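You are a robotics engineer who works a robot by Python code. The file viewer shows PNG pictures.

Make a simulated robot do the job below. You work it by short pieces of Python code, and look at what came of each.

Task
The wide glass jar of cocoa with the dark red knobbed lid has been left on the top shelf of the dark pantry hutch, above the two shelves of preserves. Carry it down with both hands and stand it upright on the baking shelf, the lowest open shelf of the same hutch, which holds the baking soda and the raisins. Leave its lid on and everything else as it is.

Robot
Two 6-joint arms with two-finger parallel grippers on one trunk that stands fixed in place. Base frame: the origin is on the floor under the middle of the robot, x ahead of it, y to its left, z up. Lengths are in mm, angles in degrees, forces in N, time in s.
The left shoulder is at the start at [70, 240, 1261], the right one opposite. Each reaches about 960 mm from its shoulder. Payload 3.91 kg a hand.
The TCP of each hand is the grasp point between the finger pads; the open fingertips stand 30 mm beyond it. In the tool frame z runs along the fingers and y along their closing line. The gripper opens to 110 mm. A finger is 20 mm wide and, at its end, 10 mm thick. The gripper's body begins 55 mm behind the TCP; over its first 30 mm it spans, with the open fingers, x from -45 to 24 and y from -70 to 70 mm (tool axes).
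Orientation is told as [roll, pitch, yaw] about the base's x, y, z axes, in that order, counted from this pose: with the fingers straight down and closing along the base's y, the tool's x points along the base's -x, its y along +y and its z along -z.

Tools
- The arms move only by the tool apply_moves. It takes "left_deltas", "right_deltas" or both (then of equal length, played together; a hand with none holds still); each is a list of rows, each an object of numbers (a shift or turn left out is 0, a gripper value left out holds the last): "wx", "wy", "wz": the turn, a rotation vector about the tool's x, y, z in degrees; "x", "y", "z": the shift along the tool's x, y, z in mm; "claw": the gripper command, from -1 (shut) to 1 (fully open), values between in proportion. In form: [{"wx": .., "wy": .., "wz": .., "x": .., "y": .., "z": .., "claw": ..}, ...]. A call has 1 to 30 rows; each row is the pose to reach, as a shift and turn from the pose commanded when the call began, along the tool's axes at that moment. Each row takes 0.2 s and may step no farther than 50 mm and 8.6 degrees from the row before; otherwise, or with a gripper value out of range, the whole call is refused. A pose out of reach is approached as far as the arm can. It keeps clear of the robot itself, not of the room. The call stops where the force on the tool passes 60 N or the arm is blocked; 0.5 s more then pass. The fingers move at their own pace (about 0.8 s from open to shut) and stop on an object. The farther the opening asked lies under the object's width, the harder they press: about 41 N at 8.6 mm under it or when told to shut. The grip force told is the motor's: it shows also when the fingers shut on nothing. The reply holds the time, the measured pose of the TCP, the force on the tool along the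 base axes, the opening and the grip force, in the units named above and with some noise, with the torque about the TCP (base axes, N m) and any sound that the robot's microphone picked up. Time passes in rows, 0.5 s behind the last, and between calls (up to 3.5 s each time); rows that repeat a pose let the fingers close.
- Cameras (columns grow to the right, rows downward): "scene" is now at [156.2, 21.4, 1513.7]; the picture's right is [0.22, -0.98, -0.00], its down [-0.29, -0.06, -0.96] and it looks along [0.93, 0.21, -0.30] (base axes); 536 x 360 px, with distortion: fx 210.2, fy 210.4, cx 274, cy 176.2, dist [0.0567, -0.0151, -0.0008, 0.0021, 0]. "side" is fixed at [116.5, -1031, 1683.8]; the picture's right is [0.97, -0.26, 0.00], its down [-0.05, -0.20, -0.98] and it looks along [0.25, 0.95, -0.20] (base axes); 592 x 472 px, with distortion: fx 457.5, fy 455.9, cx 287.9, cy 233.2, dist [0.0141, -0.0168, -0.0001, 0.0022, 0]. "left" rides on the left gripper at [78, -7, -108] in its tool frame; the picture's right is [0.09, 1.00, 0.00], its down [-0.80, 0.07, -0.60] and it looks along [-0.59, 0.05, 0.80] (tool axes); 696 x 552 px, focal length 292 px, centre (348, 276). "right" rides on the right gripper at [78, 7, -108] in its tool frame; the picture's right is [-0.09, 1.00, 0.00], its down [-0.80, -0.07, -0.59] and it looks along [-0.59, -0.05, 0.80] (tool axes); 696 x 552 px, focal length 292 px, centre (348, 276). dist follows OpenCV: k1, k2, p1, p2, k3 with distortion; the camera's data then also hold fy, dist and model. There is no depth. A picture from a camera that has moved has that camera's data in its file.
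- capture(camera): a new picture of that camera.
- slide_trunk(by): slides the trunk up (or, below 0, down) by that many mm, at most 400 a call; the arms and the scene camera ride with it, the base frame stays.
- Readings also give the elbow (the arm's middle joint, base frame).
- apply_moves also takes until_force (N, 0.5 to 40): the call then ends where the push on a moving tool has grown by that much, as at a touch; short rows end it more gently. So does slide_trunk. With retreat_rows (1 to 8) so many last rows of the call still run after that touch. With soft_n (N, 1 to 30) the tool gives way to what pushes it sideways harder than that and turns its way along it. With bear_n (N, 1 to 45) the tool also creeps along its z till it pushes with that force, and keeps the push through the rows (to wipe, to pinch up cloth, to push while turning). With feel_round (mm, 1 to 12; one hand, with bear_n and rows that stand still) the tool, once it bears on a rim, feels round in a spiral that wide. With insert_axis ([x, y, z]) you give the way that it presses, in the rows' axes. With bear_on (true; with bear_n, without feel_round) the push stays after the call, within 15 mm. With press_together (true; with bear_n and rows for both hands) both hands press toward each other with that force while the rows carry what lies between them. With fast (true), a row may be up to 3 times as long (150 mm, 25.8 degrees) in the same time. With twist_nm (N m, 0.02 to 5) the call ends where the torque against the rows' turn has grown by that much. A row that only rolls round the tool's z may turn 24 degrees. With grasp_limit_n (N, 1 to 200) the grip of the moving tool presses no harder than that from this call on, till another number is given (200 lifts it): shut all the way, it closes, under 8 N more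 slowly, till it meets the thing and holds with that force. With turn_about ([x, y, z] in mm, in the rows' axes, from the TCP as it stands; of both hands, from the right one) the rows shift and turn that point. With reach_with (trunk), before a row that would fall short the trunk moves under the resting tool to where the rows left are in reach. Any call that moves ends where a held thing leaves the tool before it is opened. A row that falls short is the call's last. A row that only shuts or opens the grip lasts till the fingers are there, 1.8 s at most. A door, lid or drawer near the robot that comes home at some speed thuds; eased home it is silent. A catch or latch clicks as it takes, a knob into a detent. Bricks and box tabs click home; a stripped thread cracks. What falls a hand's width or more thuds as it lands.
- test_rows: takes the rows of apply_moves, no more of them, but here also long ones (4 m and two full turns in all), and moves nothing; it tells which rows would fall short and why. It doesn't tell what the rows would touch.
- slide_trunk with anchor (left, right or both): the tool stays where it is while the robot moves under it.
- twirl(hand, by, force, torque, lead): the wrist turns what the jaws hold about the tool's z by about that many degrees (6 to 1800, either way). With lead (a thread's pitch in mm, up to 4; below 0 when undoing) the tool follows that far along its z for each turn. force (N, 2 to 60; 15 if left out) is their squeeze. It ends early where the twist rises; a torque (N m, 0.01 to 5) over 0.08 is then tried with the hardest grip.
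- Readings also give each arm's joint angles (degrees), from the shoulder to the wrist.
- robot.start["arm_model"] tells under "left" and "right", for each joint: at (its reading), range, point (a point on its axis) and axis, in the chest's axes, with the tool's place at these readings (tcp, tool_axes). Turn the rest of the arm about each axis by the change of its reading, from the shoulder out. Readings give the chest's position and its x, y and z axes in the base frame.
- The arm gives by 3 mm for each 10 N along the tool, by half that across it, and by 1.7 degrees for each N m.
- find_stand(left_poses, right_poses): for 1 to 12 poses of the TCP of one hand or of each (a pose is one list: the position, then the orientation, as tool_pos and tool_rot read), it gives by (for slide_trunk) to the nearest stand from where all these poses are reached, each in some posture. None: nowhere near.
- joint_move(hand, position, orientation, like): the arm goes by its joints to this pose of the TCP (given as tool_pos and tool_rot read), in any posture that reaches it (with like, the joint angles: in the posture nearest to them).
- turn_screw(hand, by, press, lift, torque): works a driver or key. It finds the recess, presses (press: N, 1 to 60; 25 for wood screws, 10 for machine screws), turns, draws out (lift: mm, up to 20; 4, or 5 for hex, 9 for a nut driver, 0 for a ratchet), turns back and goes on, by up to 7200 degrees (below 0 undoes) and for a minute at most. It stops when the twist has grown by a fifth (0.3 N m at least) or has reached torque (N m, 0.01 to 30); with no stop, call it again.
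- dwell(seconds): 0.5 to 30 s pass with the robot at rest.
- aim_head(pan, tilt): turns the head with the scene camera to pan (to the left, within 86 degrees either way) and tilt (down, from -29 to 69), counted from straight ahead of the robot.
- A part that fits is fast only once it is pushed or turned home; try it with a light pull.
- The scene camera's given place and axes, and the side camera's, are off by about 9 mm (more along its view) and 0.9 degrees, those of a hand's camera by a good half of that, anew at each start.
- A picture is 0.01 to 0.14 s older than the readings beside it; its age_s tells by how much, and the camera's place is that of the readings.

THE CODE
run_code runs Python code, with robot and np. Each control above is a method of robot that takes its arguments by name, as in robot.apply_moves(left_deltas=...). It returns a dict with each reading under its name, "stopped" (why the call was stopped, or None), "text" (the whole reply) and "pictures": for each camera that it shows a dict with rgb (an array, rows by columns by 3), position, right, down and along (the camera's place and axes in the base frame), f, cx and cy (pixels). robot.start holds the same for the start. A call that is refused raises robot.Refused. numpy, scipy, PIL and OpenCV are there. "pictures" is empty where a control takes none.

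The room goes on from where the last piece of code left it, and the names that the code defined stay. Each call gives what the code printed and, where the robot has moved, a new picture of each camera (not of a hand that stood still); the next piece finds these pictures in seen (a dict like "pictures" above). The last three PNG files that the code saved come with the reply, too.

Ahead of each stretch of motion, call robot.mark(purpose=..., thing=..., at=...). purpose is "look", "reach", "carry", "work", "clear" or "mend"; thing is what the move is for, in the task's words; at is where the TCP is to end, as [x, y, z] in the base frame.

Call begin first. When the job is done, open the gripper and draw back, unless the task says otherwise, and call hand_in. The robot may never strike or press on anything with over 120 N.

Request:
begin()

```text
The code runs in /workdir/runs/start0.
clock: 0.0
left_tool_pos: [599.7, 239.2, 835.5]
left_tool_rot: [0.0, 0.0, 0.0]
left_force: [0.0, -0.6, -0.2]
left_moment: [-0.02, -0.01, -0.01]
left_grip_width: 109.8
left_finger_force: 0.0
left_joint angles: [24.9, 0.0, 0.0, 89.3, 0.1, -114.1, 0.0]
left_elbow: [262.5, 237.9, 898.9]
right_tool_pos: [351.4, -530.4, 1438.8]
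right_tool_rot: [0.1, 0.1, 0.0]
right_force: [0.2, -0.2, 0.0]
right_moment: [-0.02, -0.02, 0.0]
right_grip_width: 110.3
right_finger_force: 0.2
right_joint angles: [18.0, 132.5, 0.0, 96.0, 133.7, -103.9, 4.6]
right_elbow: [5.8, -541.7, 1530.3]
trunk travel left (down, up): [-756.0, 184.0]
chest position: [1.6, -2.4, 1260.7]
chest axes: [[1.0, 0.0, -0.0022], [0.0, 1.0, 0.0012], [0.0022, -0.0012, 1.0]]
head pan, tilt: [12.7, 17.1]
at 0 s; pictures: scene, right, left, side
```

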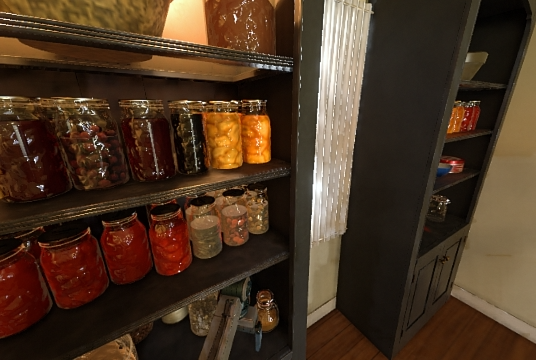

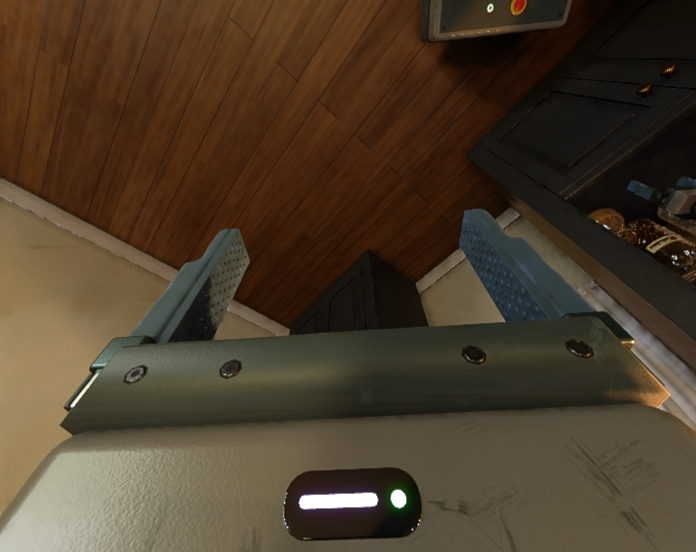

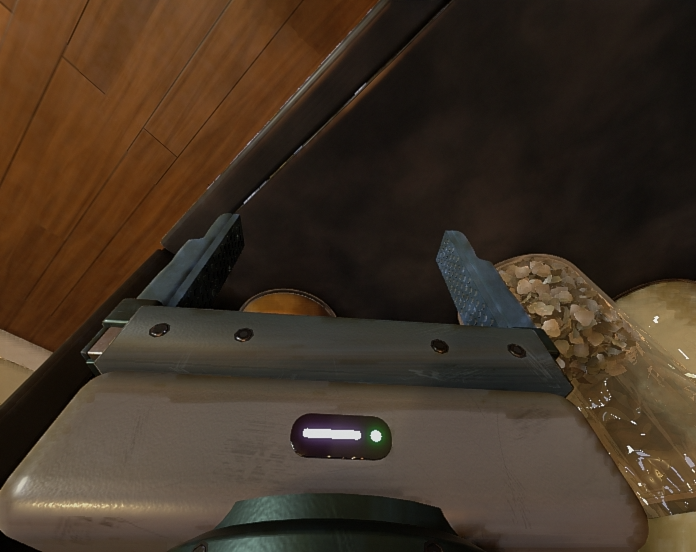

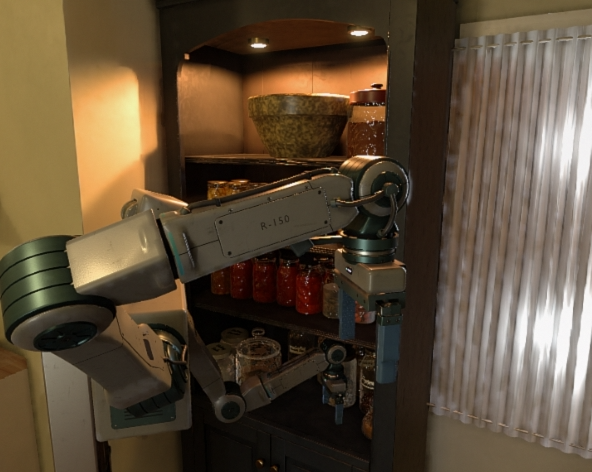

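```python
import numpy as np, cv2, json
from PIL import Image
st=robot.start
print(st.keys())
for k,v in st.items():
    if k not in('pictures','text'): print(k,v)
for c,p in st['pictures'].items():
    print(c,{k:v for k,v in p.items() if k!='rgb'})
def save(p,name,s=2,crop=None,gamma=1.0):
    im=p['rgb'] if isinstance(p,dict) else p
    if crop: im=im[crop[1]:crop[3],crop[0]:crop[2]]
    im=cv2.resize(im,None,fx=s,fy=s,interpolation=cv2.INTER_CUBIC)
    if gamma!=1: im=(255*(im/255.)**gamma).astype(np.uint8)
    Image.fromarray(im).save(name)
save(st['pictures']['scene'],'a.png',3,gamma=0.6)
save(st['pictures']['side'],'b.png',2.5,gamma=0.6)
print([m for m in dir(robot) if not m.startswith('_')])
```

```text
dict_keys(['stopped', 'text', 'clock', 'left_tool_pos', 'left_tool_rot', 'left_force', 'left_moment', 'left_grip_width', 'left_finger_force', 'left_joint angles', 'left_elbow', 'right_tool_pos', 'right_tool_rot', 'right_force', 'right_moment', 'right_grip_width', 'right_finger_force', 'right_joint angles', 'right_elbow', 'trunk travel left (down, up)', 'chest position', 'chest axes', 'head pan, tilt', 'pictures', 'arm_model'])
stopped None
clock 0.0
left_tool_pos [599.7, 239.2, 835.5]
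left_tool_rot [0.0, 0.0, 0.0]
left_force [0.0, -0.6, -0.2]
left_moment [-0.02, -0.01, -0.01]
left_grip_width 109.8
left_finger_force 0.0
left_joint angles [24.9, 0.0, 0.0, 89.3, 0.1, -114.1, 0.0]
left_elbow [262.5, 237.9, 898.9]
right_tool_pos [351.4, -530.4, 1438.8]
right_tool_rot [0.1, 0.1, 0.0]
right_force [0.2, -0.2, 0.0]
right_moment [-0.02, -0.02, 0.0]
right_grip_width 110.3
right_finger_force 0.2
right_joint angles [18.0, 132.5, 0.0, 96.0, 133.7, -103.9, 4.6]
right_elbow [5.8, -541.7, 1530.3]
trunk travel left (down, up) [-756.0, 184.0]
chest position [1.6, -2.4, 1260.7]
chest axes [[1.0, 0.0, -0.0022], [0.0, 1.0, 0.0012], [0.0022, -0.0012, 1.0]]
head pan, tilt [12.7, 17.1]
arm_model {'left': {'at': [24.89, 0.04, 0.0, 89.32, 0.05, -114.14, 0.01], 'range': [[-66.0, 170.0], [-23.0, 147.0], [0.0, 0.0], [2.0, 144.0], [-164.0, 164.0], [-115.0, 115.0], [-172.0, 172.0]], 'point': [[67.3, 167.4, 0.6], [67.3, 241.6, 0.5], [119.3, 241.5, -110.9], [258.8, 241.4, -362.5], [372.0, 241.5, -333.3], [595.0, 241.6, -232.4], [595.2, 241.5, -287.4]], 'axis': [[0.0, -1.0, 0.0012], [0.9062, 0.0005, 0.4229], [0.0, 0.0, 0.0], [0.0003, -1.0, 0.0006], [-0.9111, -0.0005, -0.4121], [-0.0001, -1.0, 0.0014], [-0.0034, 0.0014, 1.0]], 'slides': [False, False, False, False, False, False, False], 'tcp': [595.7, 241.3, -422.4], 'tool_axes': [[-1.0, -0.0002, -0.0034], [-0.0002, 1.0, -0.0014], [0.0034, -0.0014, -1.0]]}, 'right': {'at': [18.05, 132.49, 0.0, 96.01, 133.74, -103.88, 4.58], 'range': [[-66.0, 170.0], [-23.0, 147.0], [0.0, 0.0], [2.0, 144.0], [-164.0, 164.0], [-115.0, 115.0], [-172.0, 172.0]], 'point': [[67.3, -164.2, 1.0], [67.3, -238.4, 1.1], [41.4, -329.0, 80.2], [-0.1, -540.4, 270.9], [109.1, -546.1, 312.3], [345.8, -527.2, 371.7], [346.0, -527.2, 316.7]], 'axis': [[0.0, -1.0, 0.0012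], [-0.9501, -0.0004, -0.3119], [0.0, 0.0, 0.0], [-0.2299, 0.6764, 0.6997], [0.967, 0.0776, 0.2428], [0.0796, -0.9968, 0.0016], [0.0031, -0.0013, -1.0]], 'slides': [False, False, False, False, False, False, False], 'tcp': [346.4, -527.4, 181.7], 'tool_axes': [[-1.0, 0.0002, -0.0031], [0.0002, 1.0, -0.0013], [0.0031, -0.0013, -1.0]]}}
scene {'position': array([ 156.2,   21.4, 1513.7]), 'right': array([ 0.2202, -0.9755, -0.0017]), 'down': array([-0.2892, -0.0636, -0.9552]), 'along': array([ 0.9316,  0.2108, -0.2961]), 'f': 210.2, 'cx': 274.0, 'cy': 176.2, 'fy': 210.4, 'dist': array([ 0.0567, -0.0151, -0.0008,  0.0021,  0.    ]), 'model': 'radial', 'age_s': 0.045}
right {'position': array([ 275.1, -523.5, 1546.9]), 'right': array([0.0886, 0.9961, 0.001 ]), 'down': array([ 0.802 , -0.0719,  0.593 ]), 'along': array([ 0.5907, -0.0517, -0.8052]), 'f': 292.5, 'cx': 348.0, 'cy': 276.0, 'age_s': 0.051}
left {'position': array([521.3, 232.8, 942.8]), 'right': array([-0.0894,  0.996 ,  0.0029]), 'down': array([0.8015, 0.0701, 0.5938]), 'along': array([ 0.5913,  0.0555, -0.8046]), 'f': 292.5, 'cx': 348.0, 'cy': 276.0, 'age_s': 0.023}
side {'position': array([  116.5, -1031. ,  1683.8]), 'right': array([ 0.9669, -0.2552,  0.    ]), 'down': array([-0.0515, -0.1952, -0.9794]), 'along': array([ 0.2499,  0.947 , -0.2019]), 'f': 457.5, 'cx': 287.9, 'cy': 233.2, 'fy': 455.9, 'dist': array([ 0.0141, -0.0168, -0.0001,  0.0022,  0.    ]), 'model': 'radial', 'age_s': 0.034}
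['Refused', 'start']
at 0 s; pictures: a.png, b.png
```

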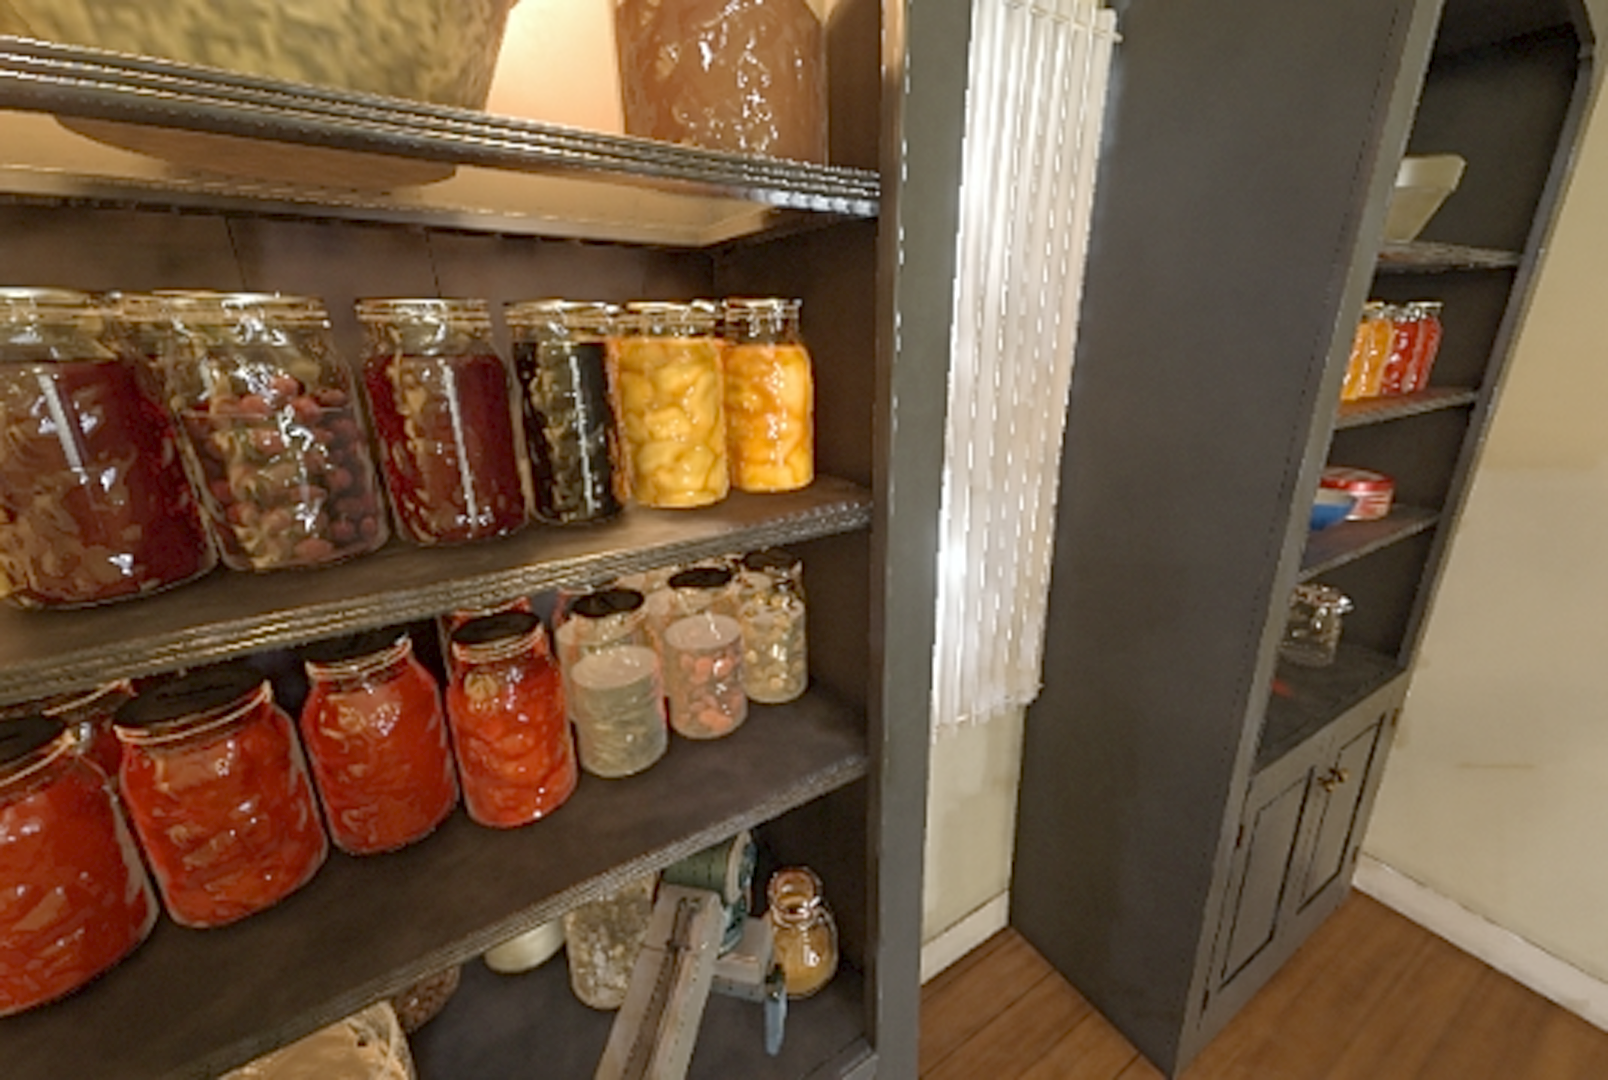

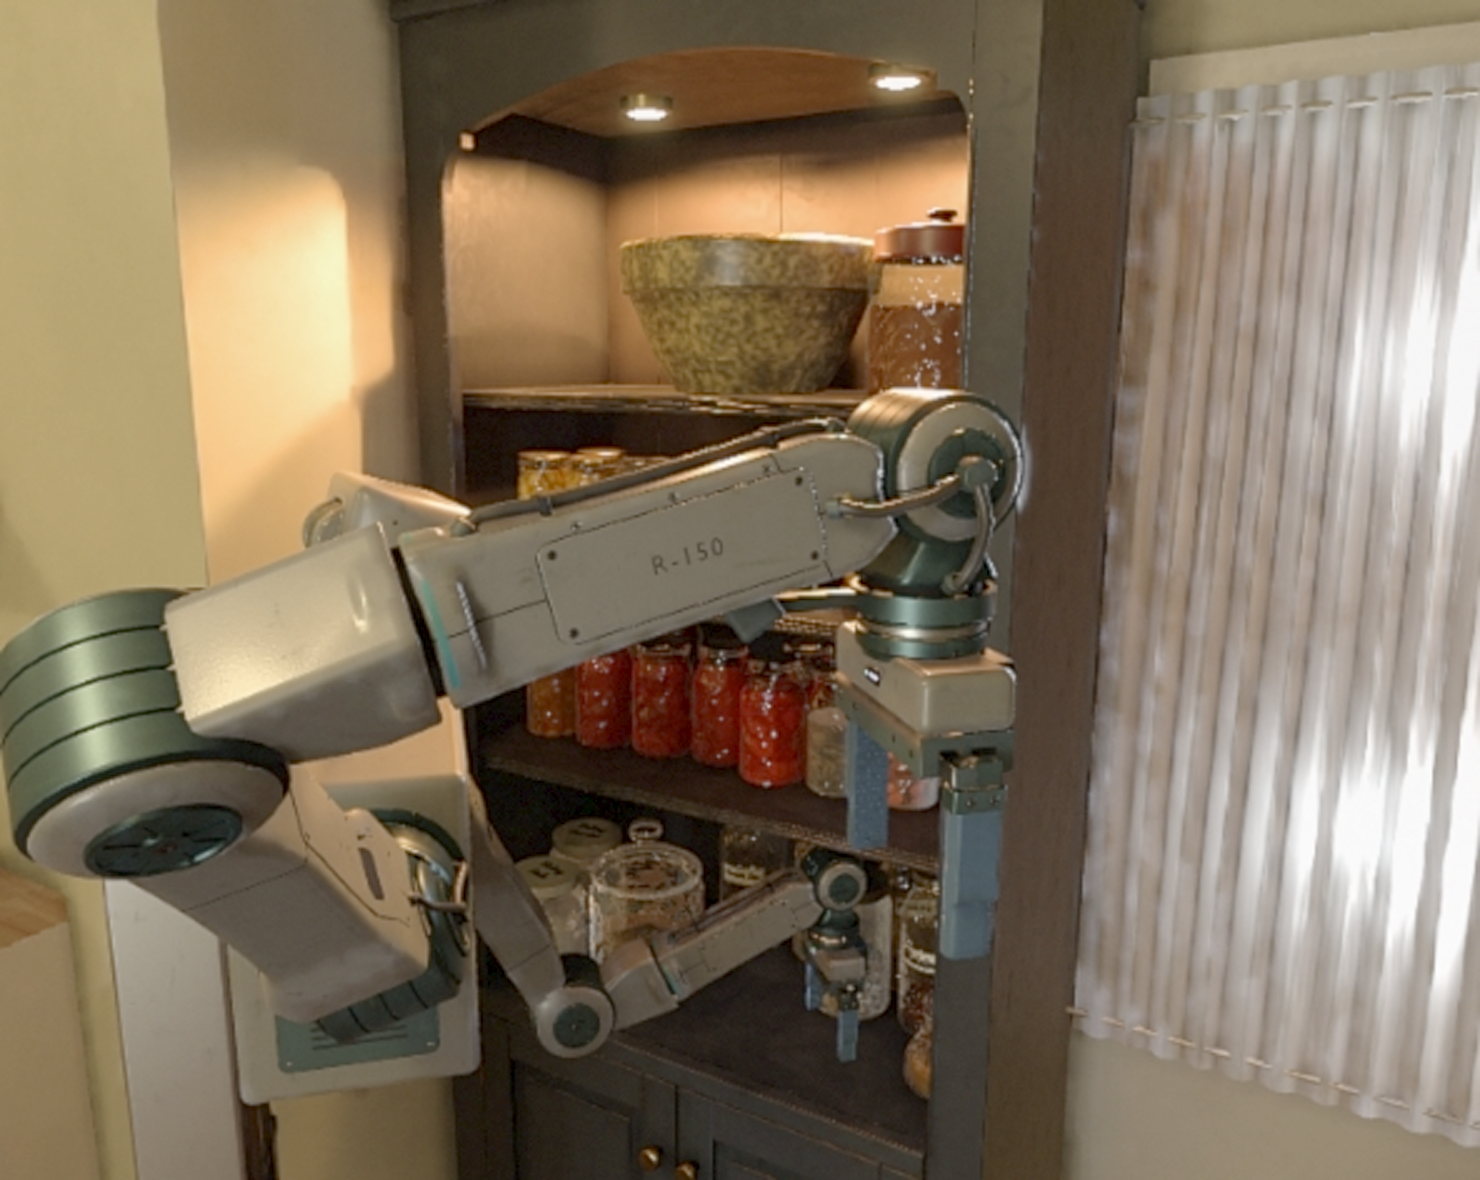

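```python
P={'s0':st['pictures']['scene'],'side0':st['pictures']['side'],'l0':st['pictures']['left'],'r0':st['pictures']['right']}
robot.mark(purpose="look",thing="cocoa jar on the top shelf",at=st['left_tool_pos'])
r=robot.aim_head(pan=30,tilt=-12)
print(r['text'])
P['s1']=robot.capture(camera='scene')['pictures']['scene']
print({k:v for k,v in P['s1'].items() if k!='rgb'})
save(P['s1'],'a.png',3,gamma=0.6)
```

```text
clock: 1.3
left_tool_pos: [599.4, 239.0, 835.4]
left_tool_rot: [0.0, 0.0, 0.0]
left_force: [0.3, -0.2, -0.3]
left_moment: [0.03, -0.03, 0.02]
left_grip_width: 109.8
left_finger_force: 0.2
left_joint angles: [24.9, 0.0, 0.0, 89.3, 0.0, -114.2, 0.0]
left_elbow: [262.5, 237.9, 898.9]
right_tool_pos: [351.2, -530.2, 1438.7]
right_tool_rot: [0.1, 0.1, 0.0]
right_force: [0.8, 0.6, -0.1]
right_moment: [0.01, 0.01, 0.0]
right_grip_width: 110.3
right_finger_force: 0.2
right_joint angles: [18.1, 132.5, 0.0, 96.0, 133.8, -103.9, 4.6]
right_elbow: [5.8, -541.7, 1530.3]
trunk travel left (down, up): [-756.0, 184.0]
chest position: [1.6, -2.4, 1260.7]
chest axes: [[1.0, 0.0, -0.0022], [0.0, 1.0, 0.0013], [0.0022, -0.0013, 1.0]]
head pan, tilt: [30.0, -11.9]
{'position': array([ 136. ,   45.7, 1565.9]), 'right': array([ 0.5001, -0.866 , -0.0022]), 'down': array([ 0.177 ,  0.1047, -0.9786]), 'along': array([0.8477, 0.489 , 0.2057]), 'f': 210.2, 'cx': 274.0, 'cy': 176.2, 'fy': 210.4, 'dist': array([ 0.0567, -0.0151, -0.0008,  0.0021,  0.    ]), 'model': 'radial', 'age_s': 0.051}
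at 1 s; pictures: scene, side, a.png
```

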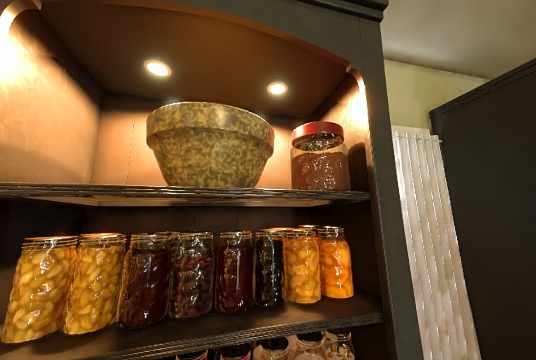

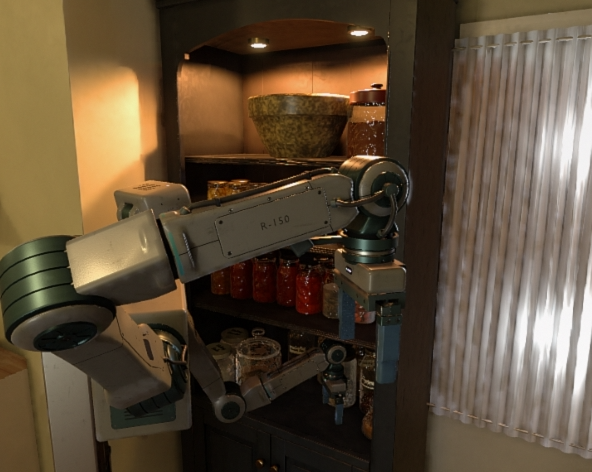

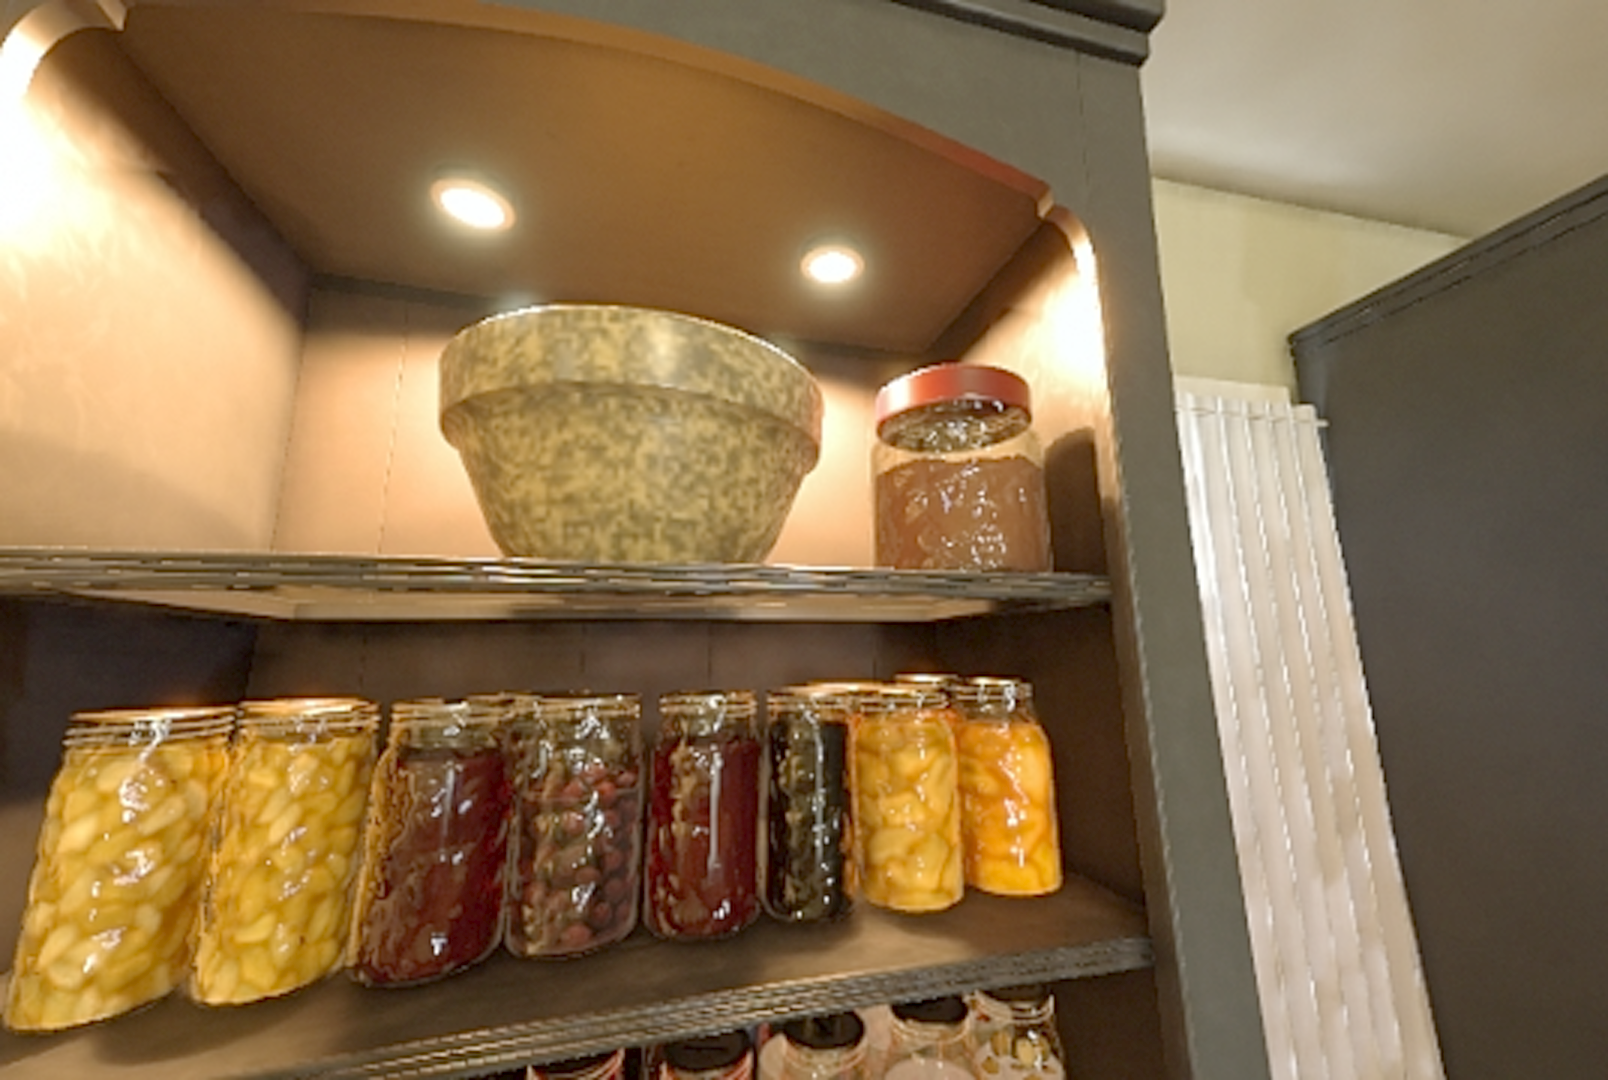

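```python
robot.mark(purpose="look",thing="baking shelf",at=st['left_tool_pos'])
r=robot.aim_head(pan=35,tilt=52)
P['s2']=robot.capture(camera='scene')['pictures']['scene']
print({k:v for k,v in P['s2'].items() if k!='rgb'})
save(P['s2'],'a.png',3,gamma=0.5)
save(P['l0'],'b.png',2,gamma=0.5)
save(P['r0'],'c.png',2,gamma=0.5)
```

```text
{'position': array([ 121.1,   45.9, 1454.7]), 'right': array([ 0.5733, -0.8193, -0.0022]), 'down': array([-0.6465, -0.4508, -0.6155]), 'along': array([ 0.5033,  0.3543, -0.7881]), 'f': 210.2, 'cx': 274.0, 'cy': 176.2, 'fy': 210.4, 'dist': array([ 0.0567, -0.0151, -0.0008,  0.0021,  0.    ]), 'model': 'radial', 'age_s': 0.024}
at 3 s; pictures: scene, side, a.png, b.png, c.png
```

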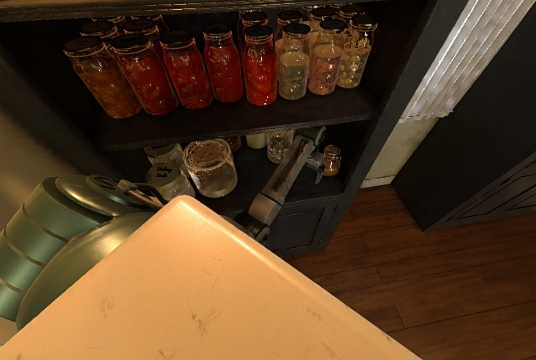

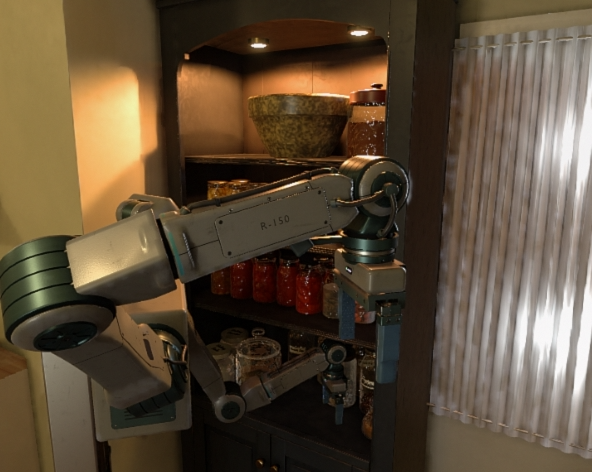

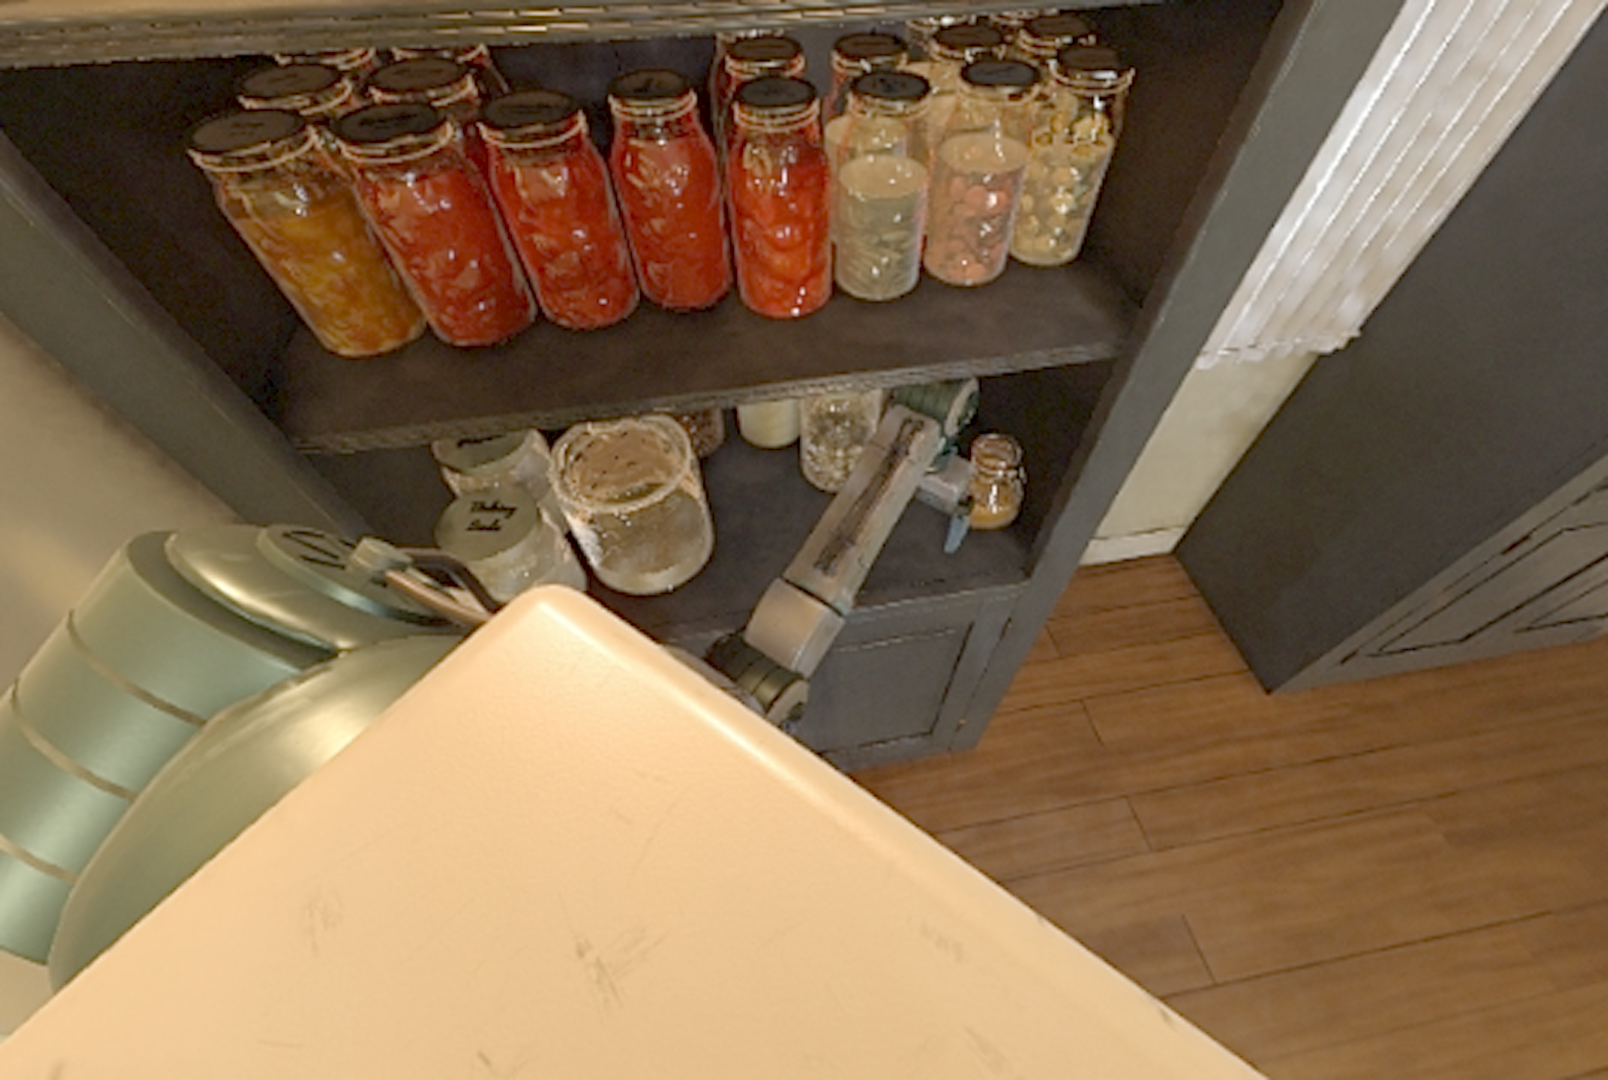

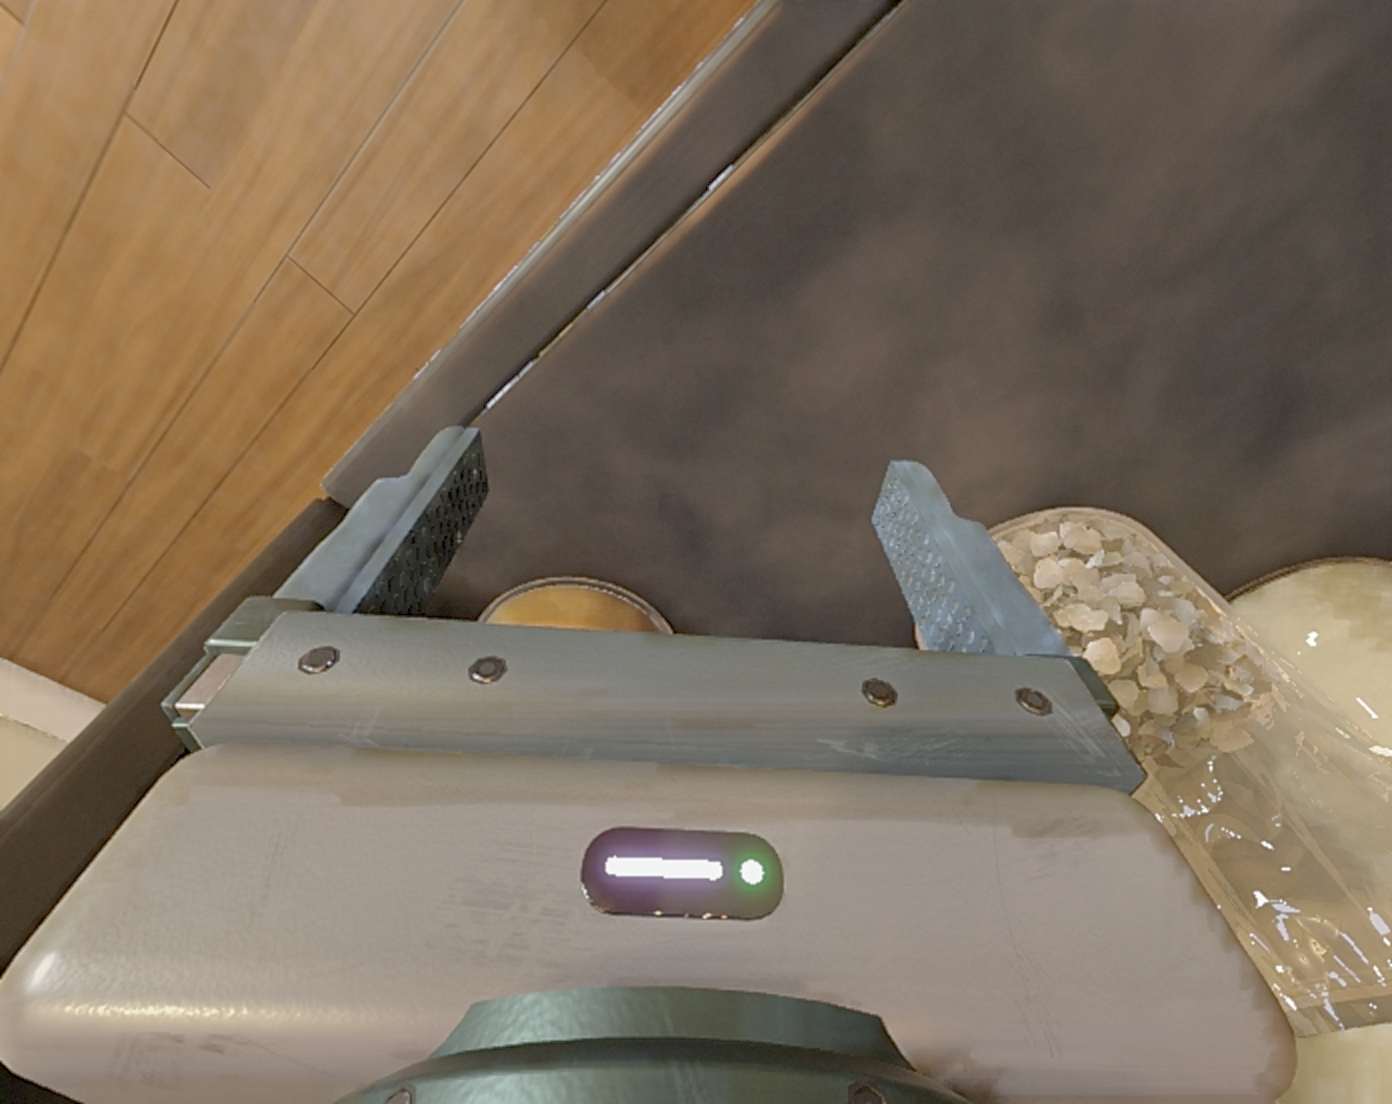

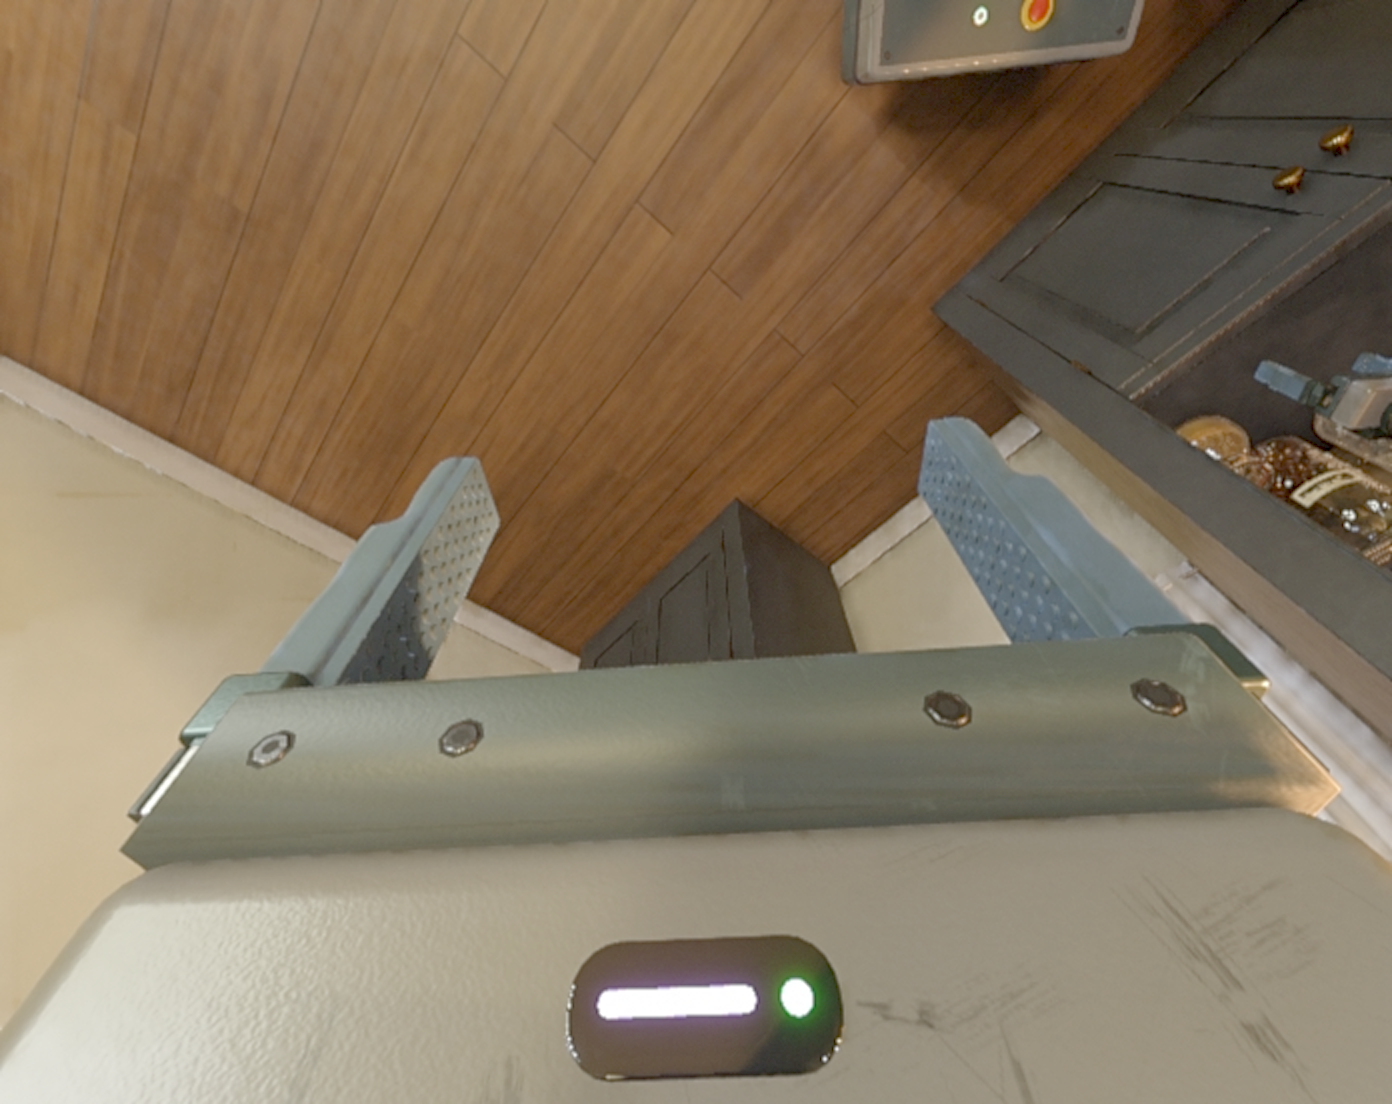

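```python
from scipy.spatial.transform import Rotation as Rot
from scipy.optimize import least_squares
np.set_printoptions(precision=1,suppress=True,linewidth=160)
def K(p): return np.array([[p['f'],0,p['cx']],[0,p.get('fy',p['f']),p['cy']],[0,0,1.]])
def Rc(p):
    R=np.array([p['right'],p['down'],p['along']],float).T
    u,s,vt=np.linalg.svd(R); return u@vt
def ray(p,u,v):
    d=np.array(p.get('dist',np.zeros(5)),float)
    x=cv2.undistortPointsIter(np.array([[[u,v]]],float),K(p),d,None,None,(3,100,1e-9))[0,0]
    w=Rc(p)@np.array([x[0],x[1],1.]); return np.array(p['position'],float),w/np.linalg.norm(w)
def proj(p,X):
    X=np.atleast_2d(np.array(X,float)); c=(X-p['position'])@Rc(p)
    d=np.array(p.get('dist',np.zeros(5)),float)
    uv=cv2.projectPoints(c,np.zeros(3),np.zeros(3),K(p),d)[0][:,0]
    return uv
def tri(*obs):
    A=np.zeros((3,3));b=np.zeros(3);rs=[]
    for p,u,v in obs:
        o,d=ray(p,u,v);M=np.eye(3)-np.outer(d,d);A+=M;b+=M@o;rs.append((o,M))
    X=np.linalg.solve(A,b);return X,np.array([np.linalg.norm(M@(X-o)) for o,M in rs])
def onz(p,u,v,z):
    o,d=ray(p,u,v);return o+d*(z-o[2])/d[2]
def U(name,x,y,s): return (P[name],(x+.5)/s-.5,(y+.5)/s-.5)
print('light L',tri(U('s1',472,203,3),U('side0',646,112,2.5)))
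print('light R',tri(U('s1',832,265,3),U('side0',897,81,2.5)))
print('back left top',tri(U('s1',312,275,3),U('side0',607,138,2.5)))
print('arch notch L',tri(U('s1',120,25,3),U('side0',467,145,2.5)))
print('floor corner R',onz(*U('r0',933,308,2),0),onz(*U('s2',975,750,3),0), onz(*U('r0',1022,413,2),0))
print('knob',tri(U('r0',1289,180,2),U('side0',686,1172,2.5)),tri(U('r0',1337,139,2),U('side0',650,1158,2.5)))
print('baking shelf R front corner',tri(U('r0',1130,398,2),U('s2',1028,578,3),U('l0',324,488,2)))
print('shelf2 L',tri(U('s2',297,445,3),U('side0',478,760,2.5)))
save(P['side0'],'a.png',8,crop=(290,60,430,190),gamma=0.6)
save(P['s1'],'b.png',10,crop=(255,105,385,215),gamma=0.6)
save(P['side0'],'c.png',6,crop=(180,300,410,472),gamma=0.45)
```

```text
light L (array([ 442.6,  614.6, 2004.2]), array([1.8, 1.8]))
light R (array([ 703.2,  359.1, 2006.1]), array([3.1, 3.1]))
back left top (array([ 437.4,  920.9, 2021.3]), array([3.1, 3.1]))
arch notch L (array([ 202.9,  572.2, 1942.8]), array([4.3, 4.3]))
floor corner R [703.2  36.4   0. ] [725.8  50.5   0. ] [1008.9  326.2    0. ]
knob (array([411.8, 276.8, 603.2]), array([1.3, 1.3])) (array([370.1, 316.2, 603. ]), array([2., 2.]))
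baking shelf R front corner (array([663.6,  88. , 726.4]), array([ 9.9, 12.9,  3.2]))
shelf2 L (array([ 180.9,  600.3, 1090.8]), array([2.7, 2.7]))
at 3 s; pictures: a.png, b.png, c.png
```

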